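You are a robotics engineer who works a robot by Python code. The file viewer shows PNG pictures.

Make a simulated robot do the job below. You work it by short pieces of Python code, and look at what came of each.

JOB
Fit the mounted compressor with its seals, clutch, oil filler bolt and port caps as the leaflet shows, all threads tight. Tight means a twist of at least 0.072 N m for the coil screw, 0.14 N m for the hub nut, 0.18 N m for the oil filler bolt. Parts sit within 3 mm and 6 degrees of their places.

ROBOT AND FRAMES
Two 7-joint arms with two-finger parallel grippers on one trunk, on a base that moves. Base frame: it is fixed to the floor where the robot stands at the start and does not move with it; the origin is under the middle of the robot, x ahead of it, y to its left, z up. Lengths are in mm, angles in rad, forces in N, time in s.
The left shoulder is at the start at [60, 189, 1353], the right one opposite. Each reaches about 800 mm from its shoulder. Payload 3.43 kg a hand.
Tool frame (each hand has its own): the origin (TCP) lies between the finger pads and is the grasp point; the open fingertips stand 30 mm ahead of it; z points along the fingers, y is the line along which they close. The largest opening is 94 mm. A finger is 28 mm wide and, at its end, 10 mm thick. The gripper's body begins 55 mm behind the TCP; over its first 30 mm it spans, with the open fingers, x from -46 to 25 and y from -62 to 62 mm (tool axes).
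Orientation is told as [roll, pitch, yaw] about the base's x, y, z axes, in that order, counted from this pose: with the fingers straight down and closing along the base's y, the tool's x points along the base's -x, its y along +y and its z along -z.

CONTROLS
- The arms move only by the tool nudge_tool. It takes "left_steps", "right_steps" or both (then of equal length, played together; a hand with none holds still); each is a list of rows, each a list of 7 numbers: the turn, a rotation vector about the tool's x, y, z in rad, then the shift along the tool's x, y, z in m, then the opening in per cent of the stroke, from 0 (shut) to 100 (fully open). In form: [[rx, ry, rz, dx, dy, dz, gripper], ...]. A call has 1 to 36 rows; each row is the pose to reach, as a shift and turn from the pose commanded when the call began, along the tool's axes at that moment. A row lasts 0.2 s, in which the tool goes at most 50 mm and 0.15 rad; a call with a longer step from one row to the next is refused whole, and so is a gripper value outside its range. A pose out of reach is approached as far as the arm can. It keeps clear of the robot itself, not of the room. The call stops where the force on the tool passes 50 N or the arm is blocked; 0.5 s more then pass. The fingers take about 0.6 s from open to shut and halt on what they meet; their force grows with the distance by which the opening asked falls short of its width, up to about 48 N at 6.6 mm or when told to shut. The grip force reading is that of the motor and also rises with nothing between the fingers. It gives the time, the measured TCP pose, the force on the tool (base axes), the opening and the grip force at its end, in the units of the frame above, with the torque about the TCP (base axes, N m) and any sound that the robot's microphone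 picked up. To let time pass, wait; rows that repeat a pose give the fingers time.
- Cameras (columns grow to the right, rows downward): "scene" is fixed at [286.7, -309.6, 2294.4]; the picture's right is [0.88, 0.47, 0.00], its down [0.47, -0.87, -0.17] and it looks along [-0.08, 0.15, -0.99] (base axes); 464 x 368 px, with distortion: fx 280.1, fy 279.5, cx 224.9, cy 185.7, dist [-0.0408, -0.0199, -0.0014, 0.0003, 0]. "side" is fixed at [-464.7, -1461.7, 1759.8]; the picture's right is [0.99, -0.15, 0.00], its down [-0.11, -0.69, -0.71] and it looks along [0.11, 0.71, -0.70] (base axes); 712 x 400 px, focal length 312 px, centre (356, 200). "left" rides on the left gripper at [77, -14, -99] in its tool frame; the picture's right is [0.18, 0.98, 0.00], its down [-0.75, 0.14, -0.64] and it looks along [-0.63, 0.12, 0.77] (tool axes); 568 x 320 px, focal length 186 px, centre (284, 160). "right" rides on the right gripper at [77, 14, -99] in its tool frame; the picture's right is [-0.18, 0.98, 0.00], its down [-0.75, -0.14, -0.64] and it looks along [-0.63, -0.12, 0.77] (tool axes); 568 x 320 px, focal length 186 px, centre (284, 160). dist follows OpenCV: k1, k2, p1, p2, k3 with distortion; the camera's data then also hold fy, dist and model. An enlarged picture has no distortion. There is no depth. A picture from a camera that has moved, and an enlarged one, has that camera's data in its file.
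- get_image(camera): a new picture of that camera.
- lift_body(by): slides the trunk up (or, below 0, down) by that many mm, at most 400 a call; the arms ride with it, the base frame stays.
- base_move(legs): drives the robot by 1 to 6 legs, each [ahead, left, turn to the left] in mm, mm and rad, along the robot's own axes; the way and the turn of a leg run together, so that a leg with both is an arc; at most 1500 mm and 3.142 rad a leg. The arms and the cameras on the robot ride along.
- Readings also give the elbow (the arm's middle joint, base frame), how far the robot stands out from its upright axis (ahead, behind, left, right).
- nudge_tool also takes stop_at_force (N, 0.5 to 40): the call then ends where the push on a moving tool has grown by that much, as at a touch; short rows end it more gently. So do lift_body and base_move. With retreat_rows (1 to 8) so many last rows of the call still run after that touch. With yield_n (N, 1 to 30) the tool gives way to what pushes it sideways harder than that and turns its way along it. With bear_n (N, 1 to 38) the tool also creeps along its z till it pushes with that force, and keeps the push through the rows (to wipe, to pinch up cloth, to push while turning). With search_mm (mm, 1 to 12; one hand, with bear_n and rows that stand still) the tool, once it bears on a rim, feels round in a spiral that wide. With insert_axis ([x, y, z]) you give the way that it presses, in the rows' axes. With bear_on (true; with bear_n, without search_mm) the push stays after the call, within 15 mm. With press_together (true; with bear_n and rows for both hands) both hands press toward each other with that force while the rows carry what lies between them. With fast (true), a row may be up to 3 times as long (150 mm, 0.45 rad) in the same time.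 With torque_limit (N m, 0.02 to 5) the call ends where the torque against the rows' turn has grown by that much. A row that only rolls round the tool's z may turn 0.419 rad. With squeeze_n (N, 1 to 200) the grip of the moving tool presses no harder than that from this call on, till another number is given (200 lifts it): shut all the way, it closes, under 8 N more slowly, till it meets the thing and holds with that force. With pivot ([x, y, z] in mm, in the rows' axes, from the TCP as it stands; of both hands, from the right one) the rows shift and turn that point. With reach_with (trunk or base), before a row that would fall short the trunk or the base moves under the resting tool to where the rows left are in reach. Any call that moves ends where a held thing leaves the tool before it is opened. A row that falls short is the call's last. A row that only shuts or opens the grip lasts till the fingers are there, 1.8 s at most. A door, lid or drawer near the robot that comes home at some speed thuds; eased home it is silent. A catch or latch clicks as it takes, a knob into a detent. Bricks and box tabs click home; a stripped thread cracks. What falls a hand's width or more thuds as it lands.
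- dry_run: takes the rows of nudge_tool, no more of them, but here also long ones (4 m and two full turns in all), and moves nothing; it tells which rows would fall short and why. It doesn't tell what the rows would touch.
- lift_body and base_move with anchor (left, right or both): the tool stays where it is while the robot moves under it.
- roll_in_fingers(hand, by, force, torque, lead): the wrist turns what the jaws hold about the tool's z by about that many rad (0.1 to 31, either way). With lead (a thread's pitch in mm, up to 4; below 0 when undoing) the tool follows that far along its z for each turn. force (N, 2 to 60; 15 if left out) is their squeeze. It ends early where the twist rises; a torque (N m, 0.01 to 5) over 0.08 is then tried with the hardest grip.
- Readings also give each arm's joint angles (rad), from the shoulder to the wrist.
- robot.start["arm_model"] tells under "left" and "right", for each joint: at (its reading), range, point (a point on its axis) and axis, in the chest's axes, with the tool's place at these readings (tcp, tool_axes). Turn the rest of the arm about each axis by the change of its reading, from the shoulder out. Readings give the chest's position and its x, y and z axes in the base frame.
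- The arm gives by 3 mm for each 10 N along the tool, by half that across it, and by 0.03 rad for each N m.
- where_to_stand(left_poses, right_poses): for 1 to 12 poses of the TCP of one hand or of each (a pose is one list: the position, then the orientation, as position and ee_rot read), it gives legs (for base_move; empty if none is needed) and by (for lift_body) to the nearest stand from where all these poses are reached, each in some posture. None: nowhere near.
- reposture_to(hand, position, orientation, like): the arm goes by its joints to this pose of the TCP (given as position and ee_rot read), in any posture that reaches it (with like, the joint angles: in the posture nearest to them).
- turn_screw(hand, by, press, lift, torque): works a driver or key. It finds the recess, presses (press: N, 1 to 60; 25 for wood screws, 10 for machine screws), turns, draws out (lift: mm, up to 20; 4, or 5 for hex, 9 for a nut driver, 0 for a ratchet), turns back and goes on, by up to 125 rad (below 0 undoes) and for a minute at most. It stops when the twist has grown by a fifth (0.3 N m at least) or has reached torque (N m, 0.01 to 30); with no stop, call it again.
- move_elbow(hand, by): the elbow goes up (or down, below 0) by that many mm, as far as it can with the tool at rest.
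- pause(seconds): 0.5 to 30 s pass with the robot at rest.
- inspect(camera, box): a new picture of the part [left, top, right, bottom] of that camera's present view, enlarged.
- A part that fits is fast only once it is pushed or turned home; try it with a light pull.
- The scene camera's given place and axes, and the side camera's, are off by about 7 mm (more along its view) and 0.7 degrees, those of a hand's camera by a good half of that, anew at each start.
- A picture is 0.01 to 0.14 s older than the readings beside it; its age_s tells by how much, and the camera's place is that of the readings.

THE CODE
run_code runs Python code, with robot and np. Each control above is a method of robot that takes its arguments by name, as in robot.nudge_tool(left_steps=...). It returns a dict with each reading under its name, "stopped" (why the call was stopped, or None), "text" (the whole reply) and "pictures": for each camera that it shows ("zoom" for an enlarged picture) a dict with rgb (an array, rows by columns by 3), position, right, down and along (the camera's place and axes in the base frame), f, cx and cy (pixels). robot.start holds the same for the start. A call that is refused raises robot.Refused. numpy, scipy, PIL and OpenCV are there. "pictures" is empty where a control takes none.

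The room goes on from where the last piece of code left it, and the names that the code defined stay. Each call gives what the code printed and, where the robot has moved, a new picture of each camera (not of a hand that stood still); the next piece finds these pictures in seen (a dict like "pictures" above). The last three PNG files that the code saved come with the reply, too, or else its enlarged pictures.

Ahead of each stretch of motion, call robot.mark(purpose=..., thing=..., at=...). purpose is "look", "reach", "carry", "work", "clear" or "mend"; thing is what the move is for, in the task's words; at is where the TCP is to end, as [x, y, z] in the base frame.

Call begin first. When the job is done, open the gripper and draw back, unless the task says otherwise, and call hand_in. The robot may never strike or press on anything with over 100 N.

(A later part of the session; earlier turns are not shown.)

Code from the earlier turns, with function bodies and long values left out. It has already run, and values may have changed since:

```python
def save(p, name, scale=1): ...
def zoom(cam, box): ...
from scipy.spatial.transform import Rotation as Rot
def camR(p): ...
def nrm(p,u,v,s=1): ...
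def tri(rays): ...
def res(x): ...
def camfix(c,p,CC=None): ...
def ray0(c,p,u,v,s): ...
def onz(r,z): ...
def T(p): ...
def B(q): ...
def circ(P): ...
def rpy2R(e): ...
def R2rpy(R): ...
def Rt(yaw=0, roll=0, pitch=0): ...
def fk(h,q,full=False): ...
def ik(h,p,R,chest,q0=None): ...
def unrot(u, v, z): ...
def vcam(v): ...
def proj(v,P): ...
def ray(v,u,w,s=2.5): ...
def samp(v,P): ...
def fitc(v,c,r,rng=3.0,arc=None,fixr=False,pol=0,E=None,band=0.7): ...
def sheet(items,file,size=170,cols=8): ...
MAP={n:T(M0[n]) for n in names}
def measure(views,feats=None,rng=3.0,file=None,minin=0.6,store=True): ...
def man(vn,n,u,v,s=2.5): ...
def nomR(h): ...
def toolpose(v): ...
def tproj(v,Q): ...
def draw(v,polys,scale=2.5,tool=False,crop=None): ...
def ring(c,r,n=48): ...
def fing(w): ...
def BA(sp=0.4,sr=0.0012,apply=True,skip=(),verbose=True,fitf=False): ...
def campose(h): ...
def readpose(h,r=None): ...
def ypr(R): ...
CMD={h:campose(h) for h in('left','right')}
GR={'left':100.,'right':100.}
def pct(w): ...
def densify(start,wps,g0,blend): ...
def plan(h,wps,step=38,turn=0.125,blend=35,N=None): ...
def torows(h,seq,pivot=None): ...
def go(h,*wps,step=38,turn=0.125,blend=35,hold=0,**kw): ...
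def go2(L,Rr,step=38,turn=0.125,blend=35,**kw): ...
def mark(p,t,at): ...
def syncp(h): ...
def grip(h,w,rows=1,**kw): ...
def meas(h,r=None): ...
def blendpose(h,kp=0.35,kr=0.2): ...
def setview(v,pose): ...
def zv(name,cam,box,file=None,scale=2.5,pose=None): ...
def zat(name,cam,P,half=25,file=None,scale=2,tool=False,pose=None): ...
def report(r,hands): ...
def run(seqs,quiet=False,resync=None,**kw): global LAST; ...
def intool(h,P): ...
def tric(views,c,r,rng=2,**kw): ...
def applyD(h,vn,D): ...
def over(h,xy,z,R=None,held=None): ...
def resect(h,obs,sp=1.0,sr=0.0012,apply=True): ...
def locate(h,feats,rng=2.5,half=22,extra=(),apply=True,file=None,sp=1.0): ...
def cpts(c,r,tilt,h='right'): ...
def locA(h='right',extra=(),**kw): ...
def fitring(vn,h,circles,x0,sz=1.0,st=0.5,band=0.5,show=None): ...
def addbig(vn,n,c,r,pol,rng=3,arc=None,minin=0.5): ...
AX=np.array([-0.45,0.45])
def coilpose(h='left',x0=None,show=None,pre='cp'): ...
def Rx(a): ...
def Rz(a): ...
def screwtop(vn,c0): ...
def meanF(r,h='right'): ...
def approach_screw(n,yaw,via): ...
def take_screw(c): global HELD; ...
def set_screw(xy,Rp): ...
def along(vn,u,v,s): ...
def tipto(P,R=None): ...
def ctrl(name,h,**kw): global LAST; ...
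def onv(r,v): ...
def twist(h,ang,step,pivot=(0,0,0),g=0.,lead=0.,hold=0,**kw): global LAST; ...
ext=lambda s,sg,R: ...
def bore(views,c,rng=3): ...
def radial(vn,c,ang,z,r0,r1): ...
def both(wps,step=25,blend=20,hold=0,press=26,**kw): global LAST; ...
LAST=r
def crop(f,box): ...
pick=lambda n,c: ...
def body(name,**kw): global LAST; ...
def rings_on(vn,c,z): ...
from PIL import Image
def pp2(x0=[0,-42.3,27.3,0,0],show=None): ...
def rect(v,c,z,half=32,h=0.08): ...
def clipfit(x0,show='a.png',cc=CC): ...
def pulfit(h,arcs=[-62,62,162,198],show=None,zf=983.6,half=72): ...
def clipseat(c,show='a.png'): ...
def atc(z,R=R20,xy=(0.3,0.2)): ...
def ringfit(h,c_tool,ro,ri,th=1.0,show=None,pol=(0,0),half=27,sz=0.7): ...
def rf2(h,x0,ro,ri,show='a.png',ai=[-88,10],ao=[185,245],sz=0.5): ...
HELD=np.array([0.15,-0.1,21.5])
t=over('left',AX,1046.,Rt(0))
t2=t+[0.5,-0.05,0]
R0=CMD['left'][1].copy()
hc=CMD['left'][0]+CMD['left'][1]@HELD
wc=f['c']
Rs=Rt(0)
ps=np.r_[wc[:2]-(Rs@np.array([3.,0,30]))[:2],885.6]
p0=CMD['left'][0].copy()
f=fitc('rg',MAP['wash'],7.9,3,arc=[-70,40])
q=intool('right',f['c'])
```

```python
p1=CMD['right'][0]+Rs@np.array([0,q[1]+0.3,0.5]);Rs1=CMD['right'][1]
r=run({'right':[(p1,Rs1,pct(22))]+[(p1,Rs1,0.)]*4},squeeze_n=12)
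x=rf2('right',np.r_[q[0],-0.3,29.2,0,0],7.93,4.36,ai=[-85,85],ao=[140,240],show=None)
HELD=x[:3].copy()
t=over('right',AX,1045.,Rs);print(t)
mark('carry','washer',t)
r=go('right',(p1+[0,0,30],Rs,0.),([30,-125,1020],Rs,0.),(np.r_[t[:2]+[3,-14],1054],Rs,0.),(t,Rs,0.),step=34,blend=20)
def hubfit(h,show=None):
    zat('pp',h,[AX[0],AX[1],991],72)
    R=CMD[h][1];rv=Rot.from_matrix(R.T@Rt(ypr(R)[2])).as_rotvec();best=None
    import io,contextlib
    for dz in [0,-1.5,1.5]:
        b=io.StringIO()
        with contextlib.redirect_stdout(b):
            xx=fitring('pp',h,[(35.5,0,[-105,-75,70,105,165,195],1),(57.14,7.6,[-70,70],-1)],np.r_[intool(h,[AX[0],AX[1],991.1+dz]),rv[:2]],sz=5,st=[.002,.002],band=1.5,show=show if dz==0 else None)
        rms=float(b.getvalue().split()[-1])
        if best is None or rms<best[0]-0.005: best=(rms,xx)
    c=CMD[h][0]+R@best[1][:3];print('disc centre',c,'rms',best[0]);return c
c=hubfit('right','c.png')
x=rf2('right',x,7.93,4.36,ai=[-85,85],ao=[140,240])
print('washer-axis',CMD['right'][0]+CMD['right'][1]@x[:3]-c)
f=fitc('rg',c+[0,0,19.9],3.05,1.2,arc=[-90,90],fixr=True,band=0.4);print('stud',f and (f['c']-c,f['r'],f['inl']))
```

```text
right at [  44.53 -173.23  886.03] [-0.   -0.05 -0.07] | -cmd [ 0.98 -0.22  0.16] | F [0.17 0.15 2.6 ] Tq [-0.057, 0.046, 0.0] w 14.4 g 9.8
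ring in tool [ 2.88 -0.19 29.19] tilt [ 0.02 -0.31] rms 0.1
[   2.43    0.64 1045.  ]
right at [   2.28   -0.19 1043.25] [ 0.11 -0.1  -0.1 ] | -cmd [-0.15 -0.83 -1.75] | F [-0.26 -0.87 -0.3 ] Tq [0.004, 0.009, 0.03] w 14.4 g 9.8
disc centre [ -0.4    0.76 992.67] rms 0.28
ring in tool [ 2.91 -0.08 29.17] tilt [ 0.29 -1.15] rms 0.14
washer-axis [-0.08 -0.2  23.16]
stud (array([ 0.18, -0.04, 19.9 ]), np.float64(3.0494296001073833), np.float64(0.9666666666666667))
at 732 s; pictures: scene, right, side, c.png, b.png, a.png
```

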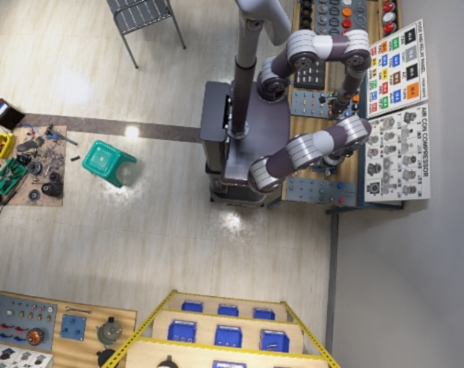

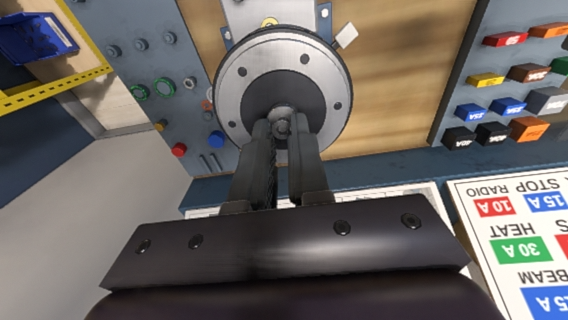

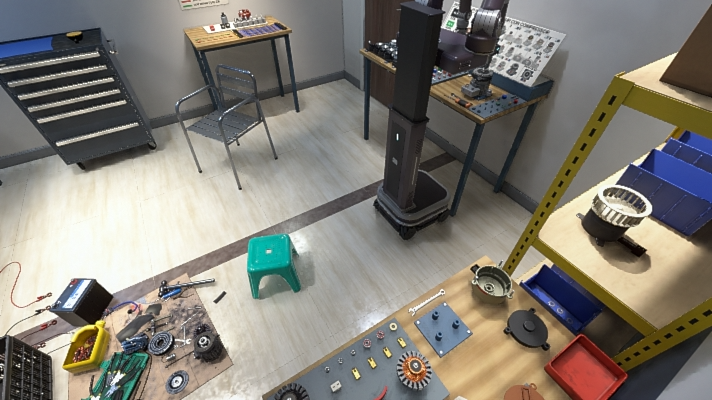

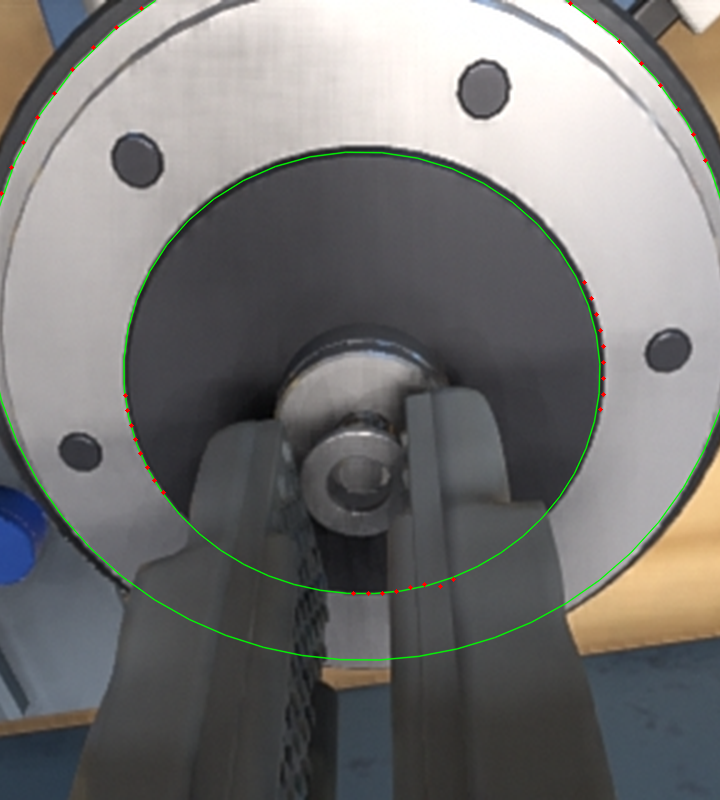

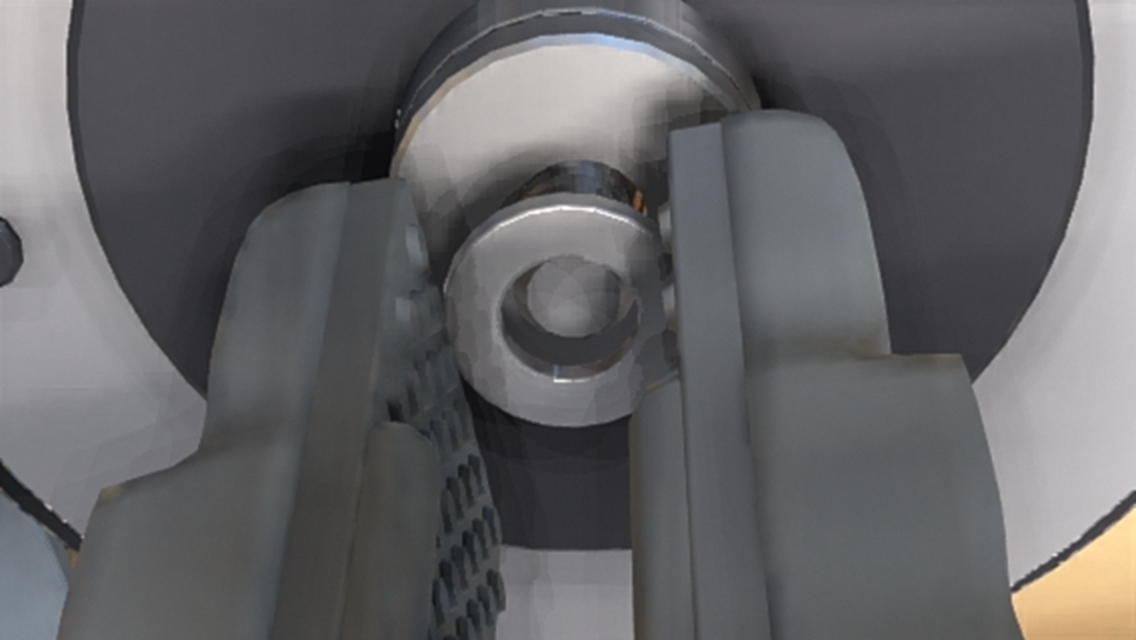

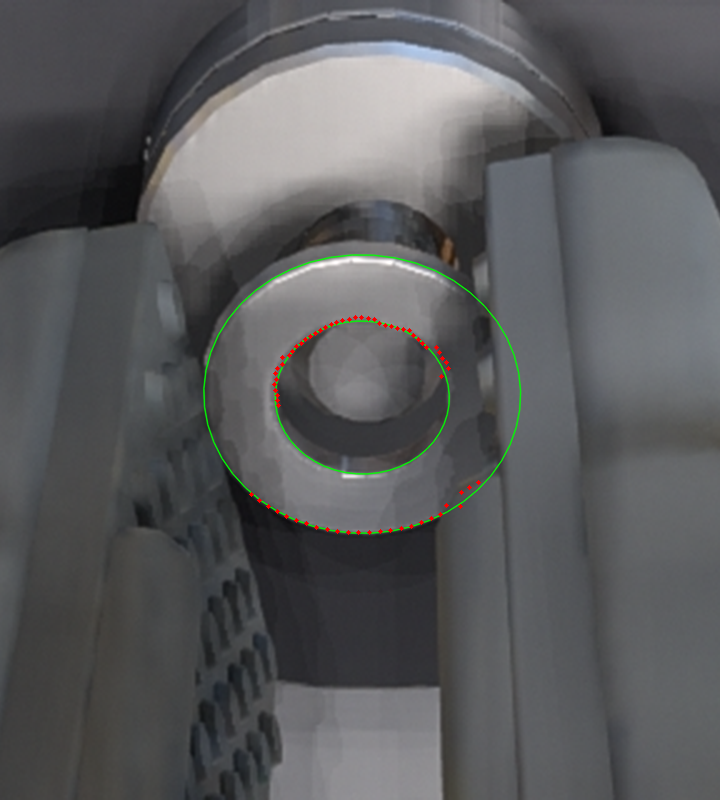

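```python
t2=t+[0.22,0.25,0]
mark('carry','washer',t2-[0,0,11])
r=run({'right':[(t2-[0,0,d],Rs,0.) for d in [0.4,1.2,2,2.8,3.8,5,7,9,10,10.7,11.4,12.1,12.8]]},stop_at_force=3.0)
c=hubfit('right');d=CMD['right'][0]+CMD['right'][1]@x[:3]-c;print('washer-axis',d)
zat('rg','right',x[:3],27,'a.png',tool=True)
if d[2]<17 and np.hypot(*d[:2])<1.2:
    mark('clear','washer',CMD['right'][0])
    r=run({'right':[(CMD['right'][0]+[0,0,0.3],Rs,pct(22))]*3})
    zat('rg','right',c+[0,0,14],27,'b.png')
```

```text
right at [   2.74   -0.1  1032.93] [ 0.07 -0.11 -0.09] | -cmd [ 0.09 -0.99  0.73] | F [0.14 0.59 0.4 ] Tq [-0.033, 0.025, -0.01] w 14.4 g 10.0
disc centre [ -1.02   1.45 991.6 ] rms 0.268
washer-axis [ 0.76 -0.64 11.43]
right at [   2.88   -0.07 1032.93] [ 0.02 -0.02 -0.09] | -cmd [ 0.23 -0.95  0.43] | F [0.23 0.55 2.1 ] Tq [-0.011, 0.026, 0.0] w 22.3 g 0.1
at 736 s; pictures: scene, right, side, a.png, b.png
```

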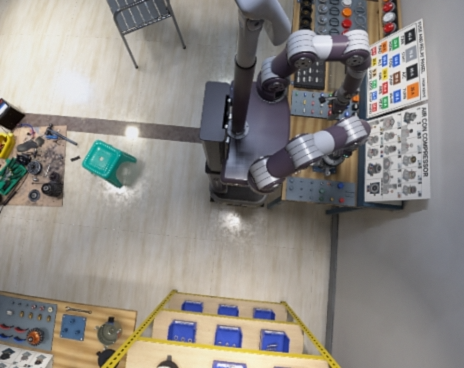

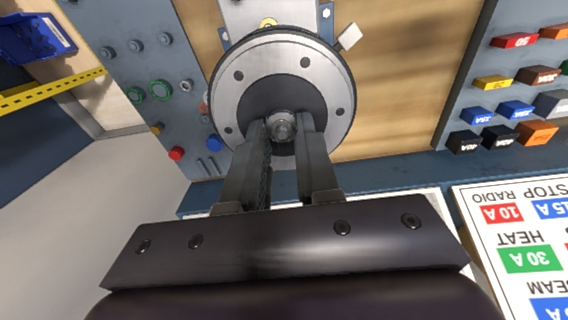

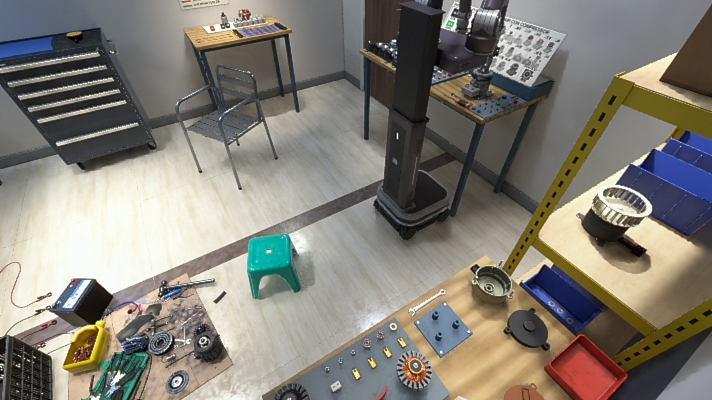

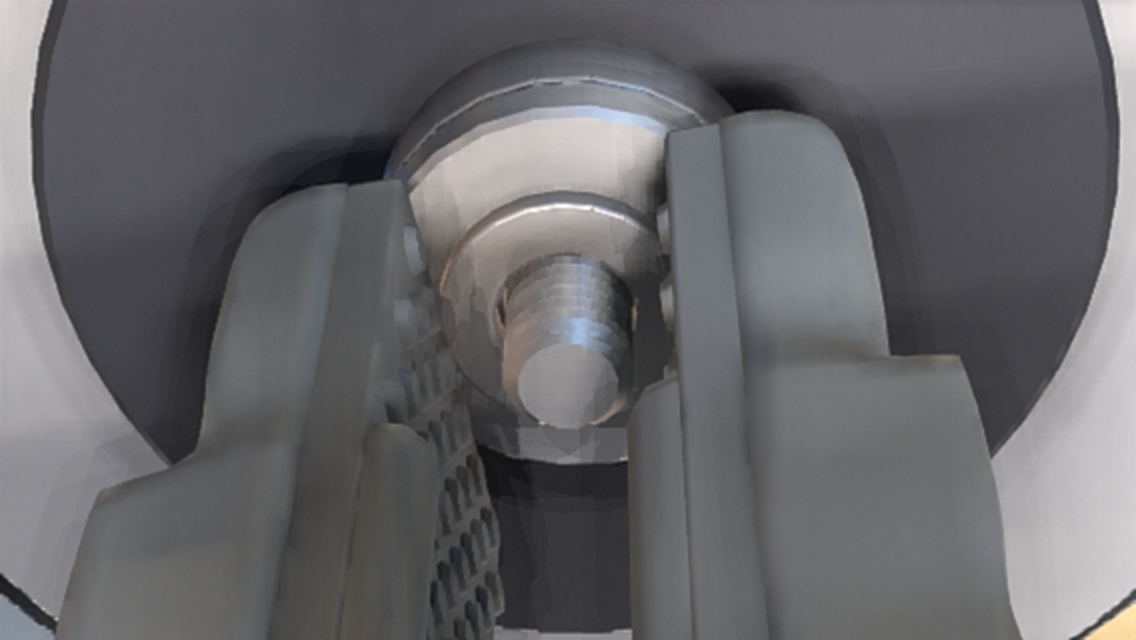

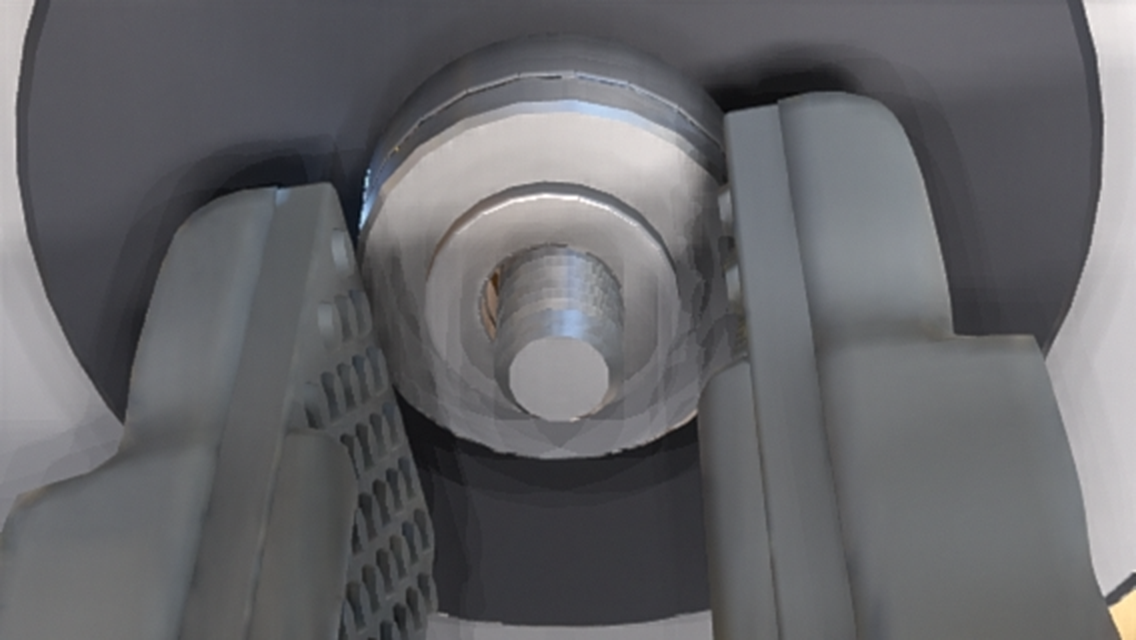

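```python
p0=CMD['right'][0].copy()
pn=np.array([-12.,-129.15,895.6])
mark('reach','nut',pn)
r=go('right',(p0+[0,0,20],Rs,pct(22)),([-6,-100,1050],Rs,pct(22)),([-12,-134,990],Rs,pct(22)),(pn+[0,-1,16],Rs,pct(22)),blend=22)
locate('right',['cu','oil'],file='c.png',apply=False)
zat('nut','right',MAP['nut'],27,'b.png')
Image.fromarray(rect('nut',MAP['nut'],870.7,half=16,h=0.04)).save('a.png')
```

```text
right at [ -12.81 -132.54  910.97] [ 0.03  0.05 -0.08] | -cmd [-0.81 -2.39 -0.63] | F [ 0.18 -0.08  1.1 ] Tq [-0.001, 0.022, 0.02] w 22.4 g 0.0
['_oil'] resect [-0.42 -1.6  -0.9 ] [-0.  0.  0.] n 1 res 0.1 -> [ -12.42 -131.75  910.7 ]
at 738 s; pictures: scene, right, side, c.png, b.png, a.png
```

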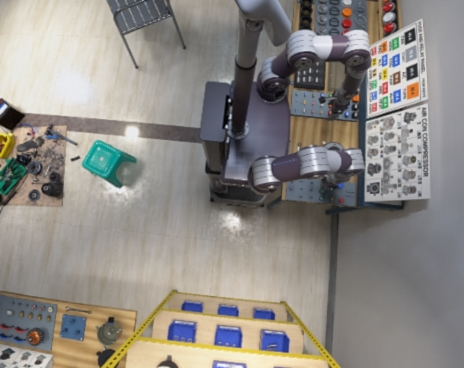

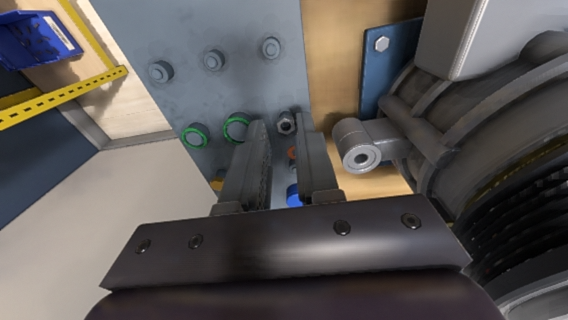

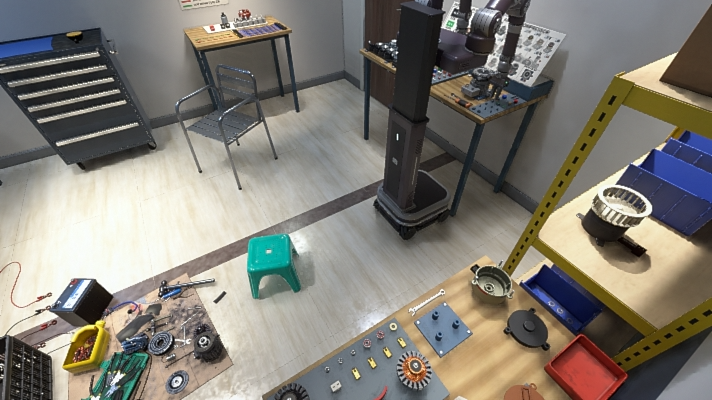

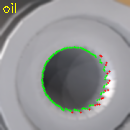

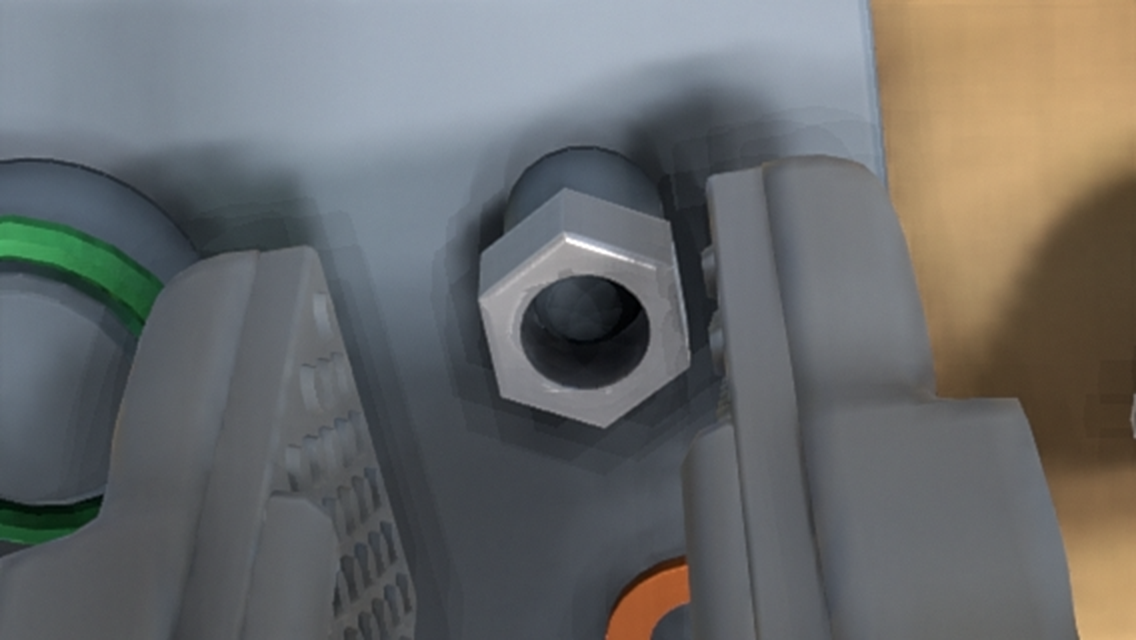

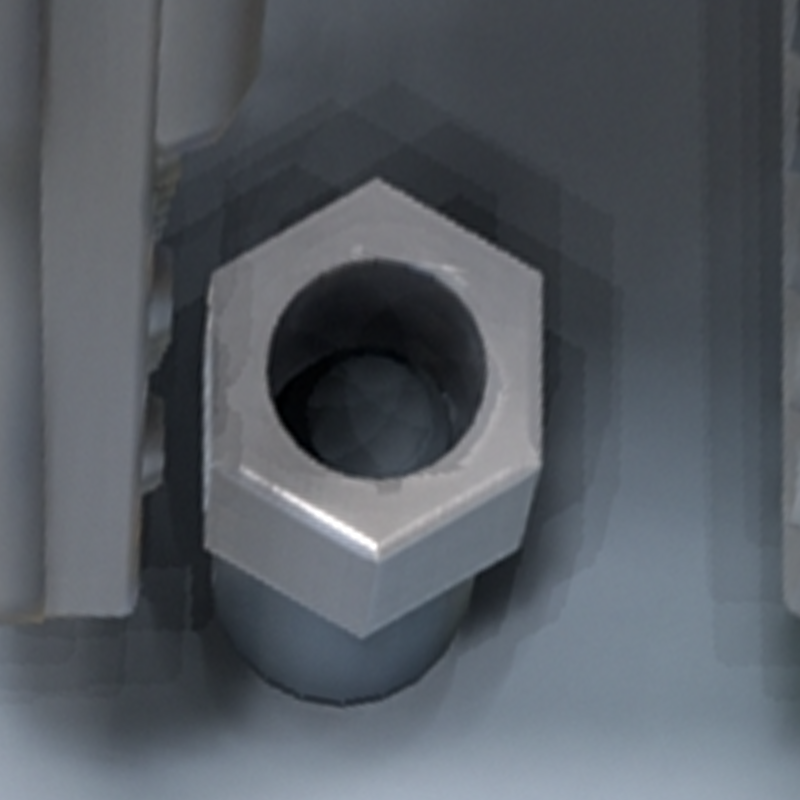

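```python
pn=np.array([-11.2,-128.0,896.6])
r=run({'right':[(pn+[0,0,d],Rs,pct(20)) for d in [11,6,2,0.5,0]]},stop_at_force=4)
zat('nut','right',MAP['nut'],27)
f=fitc('nut',[-11.2,-128.15,871.6],4.35,2,arc=[95,265]);q=intool('right',f['c']);print(f['c'],f['r'],q)
p1=pn+Rs@np.array([q[0],q[1]+0.2,0])*(np.hypot(q[0],q[1]+0.2)>0.5)
r=run({'right':[(p1,Rs,pct(20))]+[(p1,Rs,0.)]*4},squeeze_n=20)
zat('nut','right',[0,0,25],27,'b.png',tool=True)
f=fitc('nut',p1-[0,0,25],4.35,2,arc=[95,265]);q=intool('right',f['c']);print(f['c'],f['r'],q)
```

```text
right at [ -11.35 -128.21  895.92] [-0.06  0.03 -0.09] | -cmd [-0.15 -0.21 -0.68] | F [ 0.2  -1.06  0.4 ] Tq [0.039, 0.016, 0.01] w 20.7 g 0.0
[ -11.45 -129.18  871.6 ] 4.302462182736556 [ 0.25 -1.18 25.  ]
right at [ -11.58 -130.46  895.65] [-0.07 -0.18 -0.05] | -cmd [-0.13 -1.49 -0.95] | F [0.89 0.82 1.7 ] Tq [0.032, -0.003, -0.01] w 12.5 g 16.8
[ -12.01 -129.12  871.6 ] 4.251231994386447 [ 0.56 -0.14 25.  ]
at 741 s; pictures: scene, right, side, b.png
```

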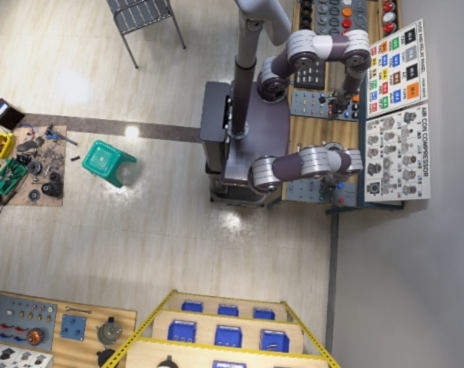

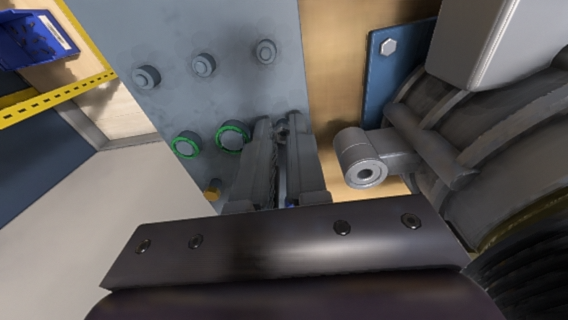

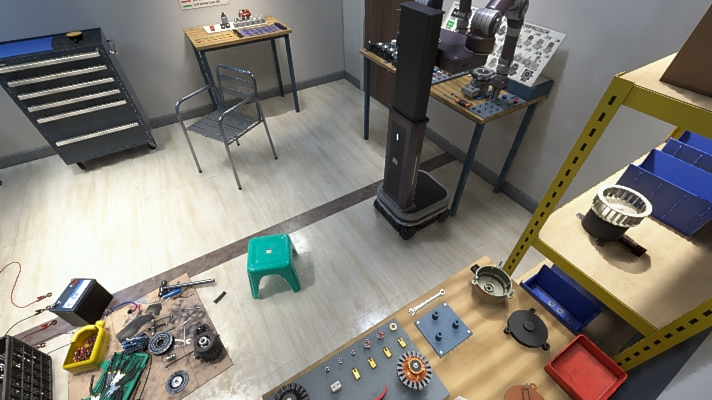

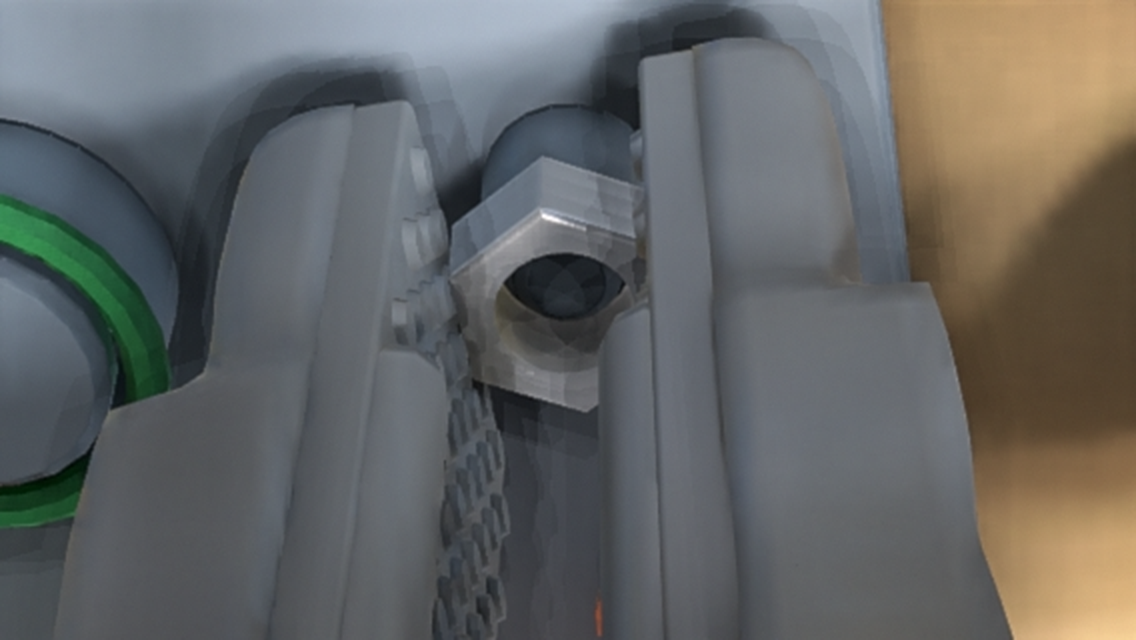

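```python
print(LAST['right_joints'] if 'right_joints' in LAST else [k for k in LAST.keys()])
am=robot.start['arm_model']['right'];print([j['range'] for j in am['joints']] if 'joints' in am else am)
HELD=np.array([0.56,-0.14,25.])
Rn=Rt(60)
t=over('right',AX,1046.,Rn);print(t)
mark('carry','nut',t)
r=go('right',(p1+[0,-2,25],Rs,0.),([-10,-135,1010],Rt(12),0.),([-6,-85,1058],Rt(30),0.),(np.r_[t[:2]+[0,-8],1056],Rt(56),0.),(t,Rn,0.),step=34,blend=14)
c=hubfit('right','c.png')
zat('nut','right',[0,0,27],27,'b.png',tool=True)
f=fitc('nut',CMD['right'][0]+Rn@HELD,4.3,1,arc=[155,325]);q=intool('right',f['c']);print(f['c'],f['r'],q)
print('nut-axis',f['c']-c)
```

```text
['stopped', 'text', 'time', 'left_position', 'left_ee_rot', 'left_ft_force', 'left_mean force', 'left_torque', 'left_grip_width', 'left_grip_force', 'left_joint angles', 'left_elbow', 'right_position', 'right_ee_rot', 'right_ft_force', 'right_mean force', 'right_torque', 'right_grip_width', 'right_grip_force', 'right_joint angles', 'right_elbow', "right joints allow a turn about the tool's z of", 'trunk travel left (down, up)', 'robot x, y, heading', 'stands out', 'chest position', 'chest axes', 'pictures']
{'at': [-0.34174, 0.16197, 0.318, 2.141, 0.0, 0.52063, 0.34156], 'range': [[-2.25147, 2.25147], [-0.31416, 2.70526], [-0.45379, 1.65806], [0.03491, 2.56563], [-2.86234, 2.86234], [-2.00713, 0.95993], [-3.00197, 3.00197]], 'point': [[58.6, -189.3, -99.6], [58.5, -189.3, 0.4], [82.4, -180.8, 157.1], [180.3, -146.0, 282.0], [249.3, -121.4, 224.3], [335.7, -90.7, 64.9], [335.8, -90.7, -5.1]], 'axis': [[0.0011, 0.0004, -1.0], [-0.3351, 0.9422, 0.0], [-0.3351, 0.9422, 0.0], [-0.3351, 0.9422, 0.0], [0.4697, 0.167, -0.8669], [-0.3351, 0.9422, 0.0], [0.0011, 0.0004, -1.0]], 'slides': [False, False, False, False, False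, False, False], 'tcp': [335.9, -90.7, -140.1], 'tool_axes': [[-1.0, -0.0001, -0.0011], [-0.0001, 1.0, 0.0004], [0.0011, 0.0004, -1.0]]}
[  -0.29    1.   1046.  ]
right at [  -0.62    0.52 1045.52] [-0.05  0.18 60.  ] | -cmd [-0.33 -0.48 -0.48] | F [ 0.18 -0.08  0.2 ] Tq [0.009, -0.004, 0.01] w 12.5 g 16.8
disc centre [ -0.94   0.25 992.03] rms 0.221
[  -0.35    0.61 1021.  ] 4.443827031376604 [ 0.37 -0.15 25.  ]
nut-axis [ 0.6   0.36 28.97]
at 744 s; pictures: scene, right, side, c.png, b.png
```

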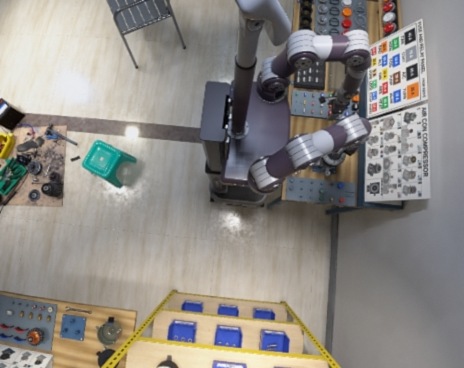

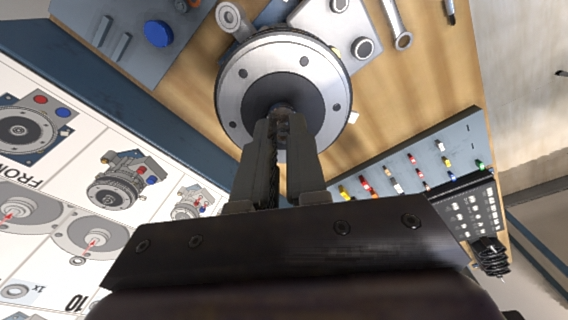

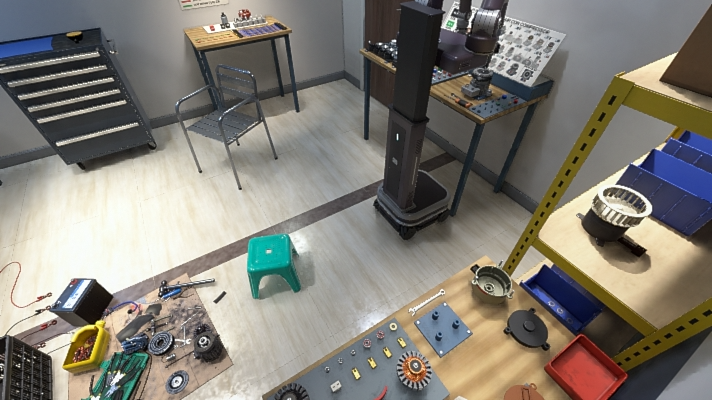

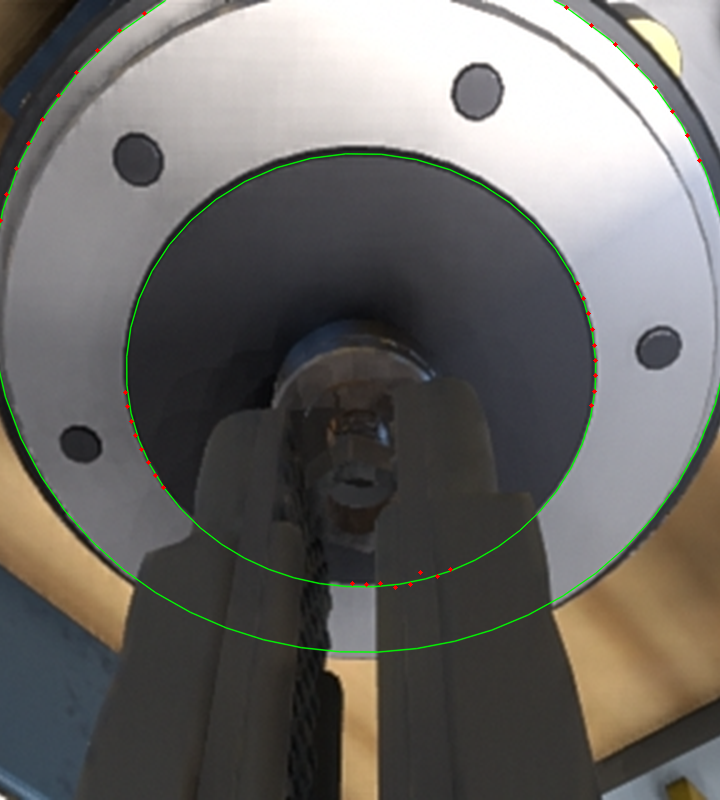

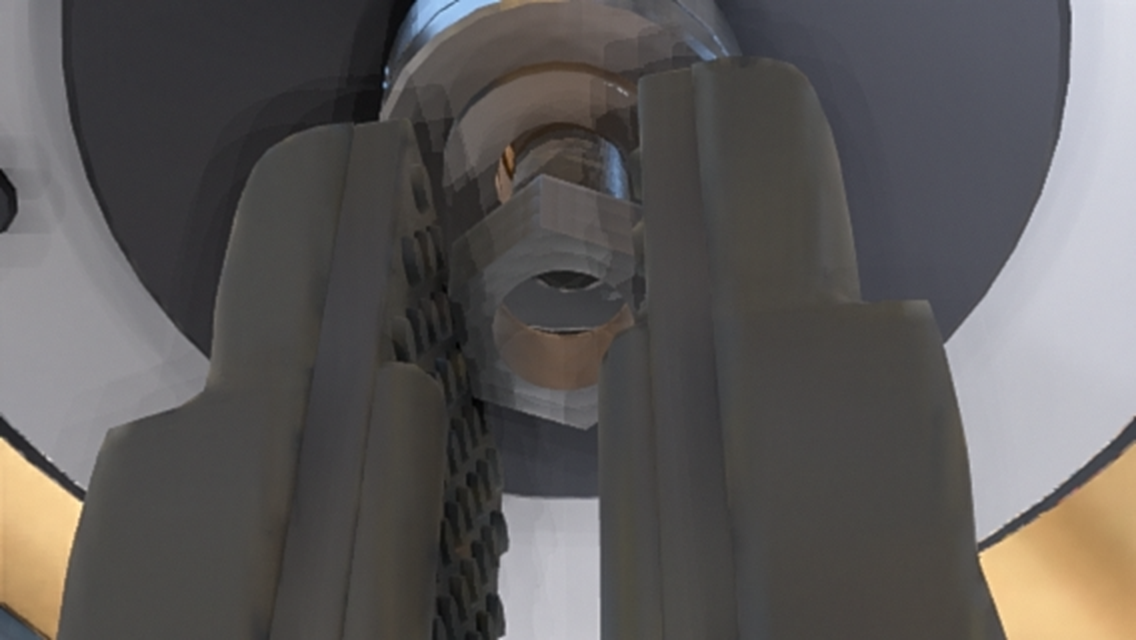

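```python
t2=t+[-0.5,-0.25,0]
mark('carry','nut',t2-[0,0,5])
r=run({'right':[(t2-[0,0,d],Rn,0.) for d in np.arange(0.5,12,0.8)]},stop_at_force=4.0)
c=hubfit('right');d=CMD['right'][0]+CMD['right'][1]@HELD-c;print('nut-axis',d)
zat('nut','right',[0,0,27],27,'b.png',tool=True)
zat('sideL','left',[0,0,1008],27,'a.png')
print(LAST['right_joint angles'],LAST["right joints allow a turn about the tool's z of"])
```

```text
right at [  -0.76    0.46 1040.37] [-0.06  0.08 59.85] | -cmd [ 0.03 -0.3   6.07] | F [0.61 0.93 0.  ] Tq [-0.007, 0.035, 0.0] w 12.5 g 16.7
NOTE stopped in row 11 (right hand): the force on the tool changed by as much as was asked; the commanded pose now lies on the row's line, as far along as the tool got ["stopped in row 11 (right hand): the force on the tool changed by as much as was asked; the commanded pose now lies on the row's line, as far along as the tool got"]
disc centre [ -0.65  -0.01 992.22] rms 0.26
nut-axis [-0.27 -0.13 23.16]
[-0.529, 0.689, 0.691, 1.286, -0.003, 0.475, -0.52] [3.491, -2.443]
at 747 s; pictures: scene, right, side, b.png, a.png
```

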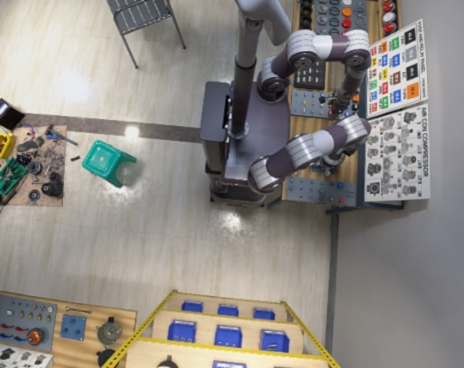

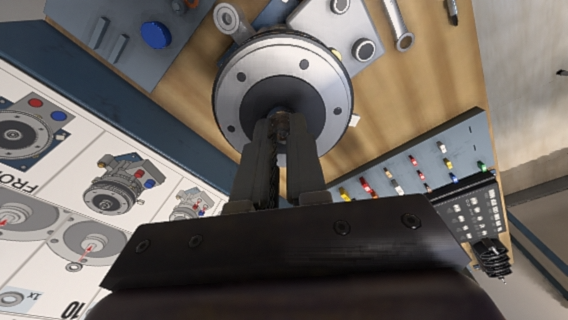

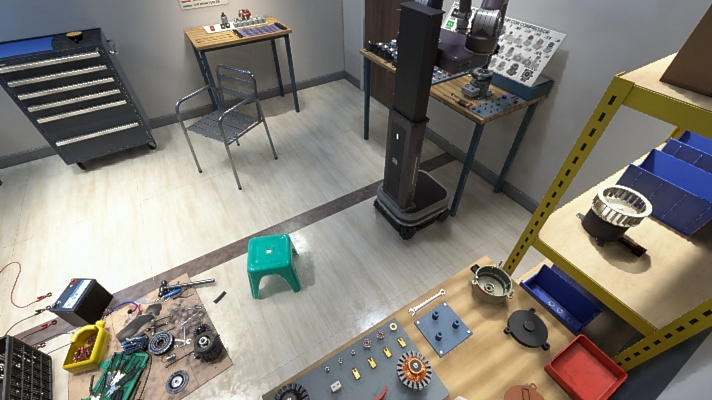

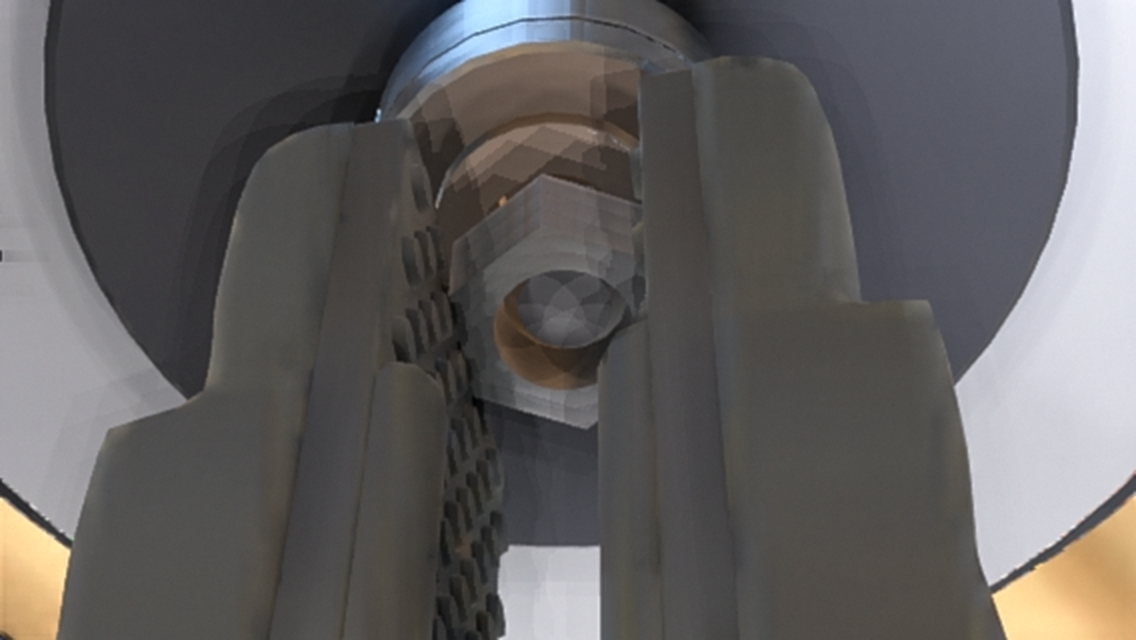

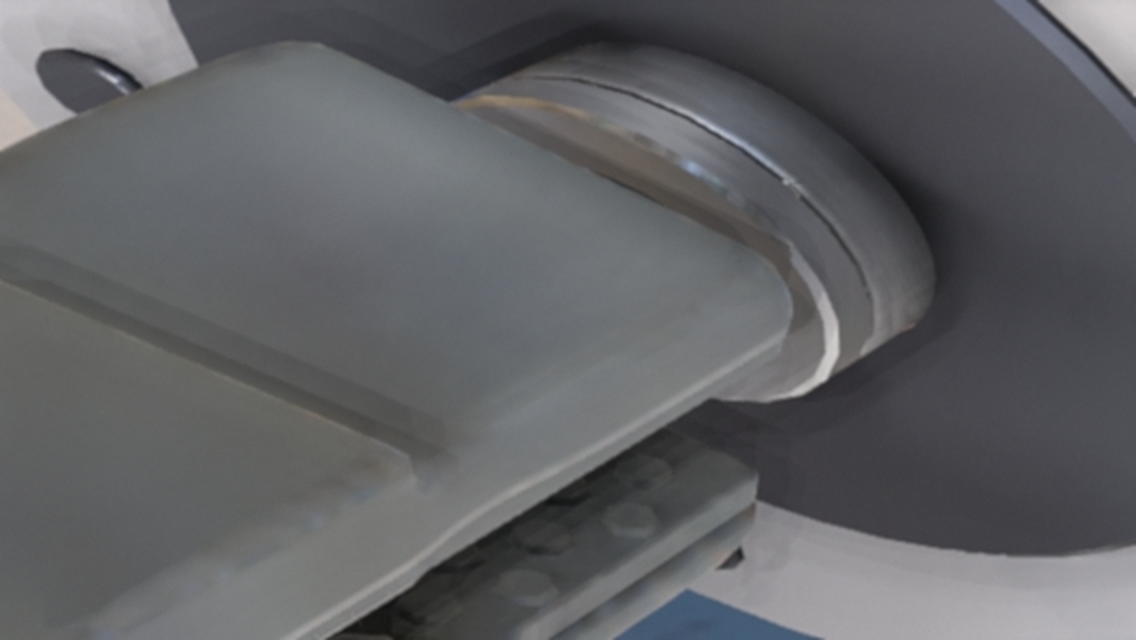

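```python
mark('work','hub nut',CMD['right'][0]-[0,0,0.6])
PV=(0.35,-0.1,0)
r=twist('right',np.pi,0.3,pivot=PV,g=0.,bear_n=3,torque_limit=0.12)
c=hubfit('right');d=CMD['right'][0]+CMD['right'][1]@HELD-c;print('nut-axis',d)
zat('nut','right',[0,0,27],27,'b.png',tool=True)
print(r['text'])
```

```text
right at [  -0.92    0.06 1039.15] [   0.01   -0.17 -120.42] | -cmd [0. 0. 0.] | F [-1.53  1.52  1.6 ] Tq [0.02, 0.046, -0.04] w 12.5 g 17.0
turned deg -179.72 dz -1.23 t 749.4
disc centre [ -0.33   0.23 992.13] rms 0.263
nut-axis [-0.46  0.32 22.02]
time: 749.4
left_position: [453.1, 426.3, 1052.8]
left_ee_rot: [-0.003, -0.006, 0.403]
left_ft_force: [-0.2, 0.0, -0.2]
left_torque: [0.05, 0.01, -0.01]
left_grip_width: 69.8
left_grip_force: 0.0
left_joint angles: [0.094, 0.389, 0.883, 1.627, 0.016, 0.237, -0.103]
left_elbow: [365.5, 377.7, 1509.7]
right_position: [567.2, 260.7, 1039.5]
right_ee_rot: [-0.001, -0.003, -1.699]
right_ft_force: [-2.0, 0.8, 1.6]
right_torque: [0.0, 0.05, -0.04]
right_grip_width: 12.5
right_grip_force: 17.0
right_joint angles: [-0.527, 0.696, 0.682, 1.29, -0.005, 0.475, 2.627]
right_elbow: [471.9, 140.4, 1470.2]
right joints allow a turn about the tool's z of: [0.349, -5.585]
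trunk travel left (down, up): [-924.0, 66.0]
robot x, y, heading: [182.9, 79.0, 0.399]
stands out: [500.0, 263.0, 270.0, 277.0]
chest position: [188.4, 79.1, 1351.4]
chest axes: [[0.9225, 0.3859, -0.0014], [-0.3859, 0.9225, -0.001], [0.0009, 0.0014, 1.0]]
at 749 s; pictures: scene, right, side, b.png
```

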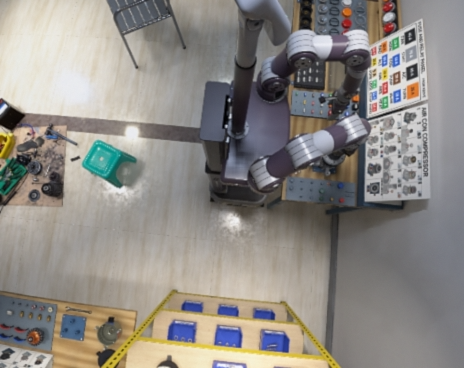

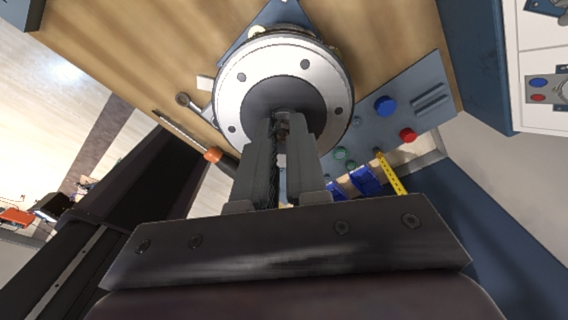

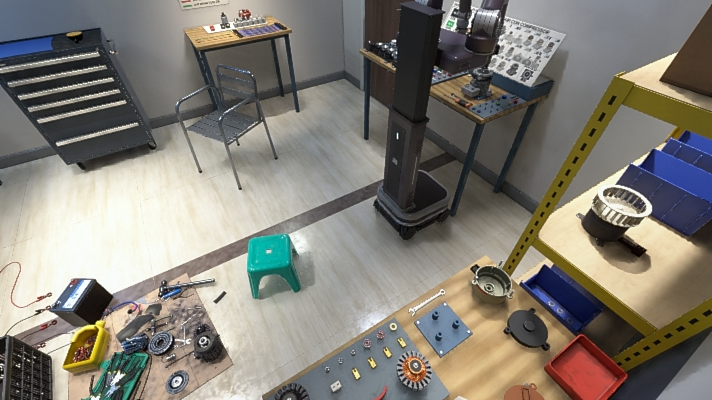

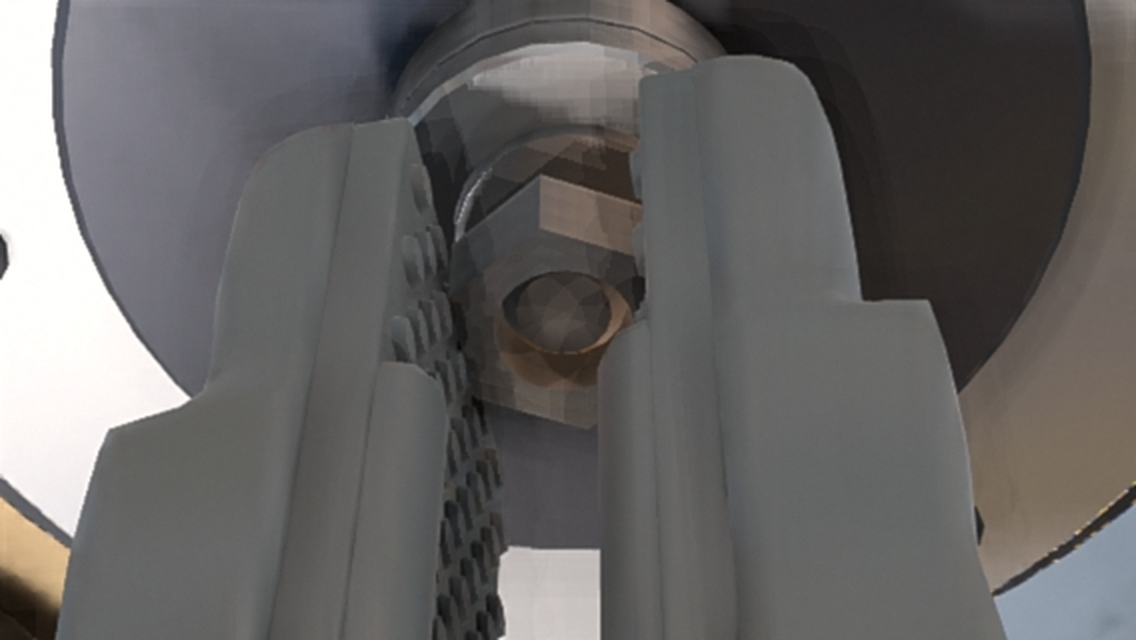

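```python
def backstroke(h,ang,wopen,pivot,up=0.5,shift=(0,0),sq=20):
    global LAST
    n=int(np.ceil(ang/0.41));g=pct(wopen);R=CMD[h][1]
    d=R.T@np.r_[shift,up]/1000
    rows=[[0,0,0,0,0,0,g]]
    for i in range(n):
        k=(i+1)/n;rows.append([0,0,-ang*k,*(d*k if np.any(shift) else [0,0,d[2]*k]),g])
    rows+=[rows[-1][:6]+[0.]]*2
    kw={'pivot':[float(a) for a in pivot]} if np.any(pivot) else {}
    r=robot.nudge_tool(**{h+'_steps':[[float(a) for a in q] for q in rows]},squeeze_n=sq,**kw);LAST=r;GR[h]=0.;CMD[h]=meas(h);report(r,[h]);return r
try:
    r=backstroke('right',np.radians(240),22,PV)
except robot.Refused as e:
    print('refused',e)
c=hubfit('right');print('tcp-axis',CMD['right'][0]-c)
zat('nut','right',[0,0,27],27,'b.png',tool=True)
```

```text
right at [  -1.71   -0.06 1038.3 ] [  0.01   0.29 120.12] | -cmd [0. 0. 0.] | F [-0.65  1.04  2.5 ] Tq [0.01, 0.05, 0.0] w 12.5 g 16.7
disc centre [ -1.18  -0.52 991.38] rms 0.222
tcp-axis [-0.53  0.47 46.92]
at 754 s; pictures: scene, right, side, b.png
```

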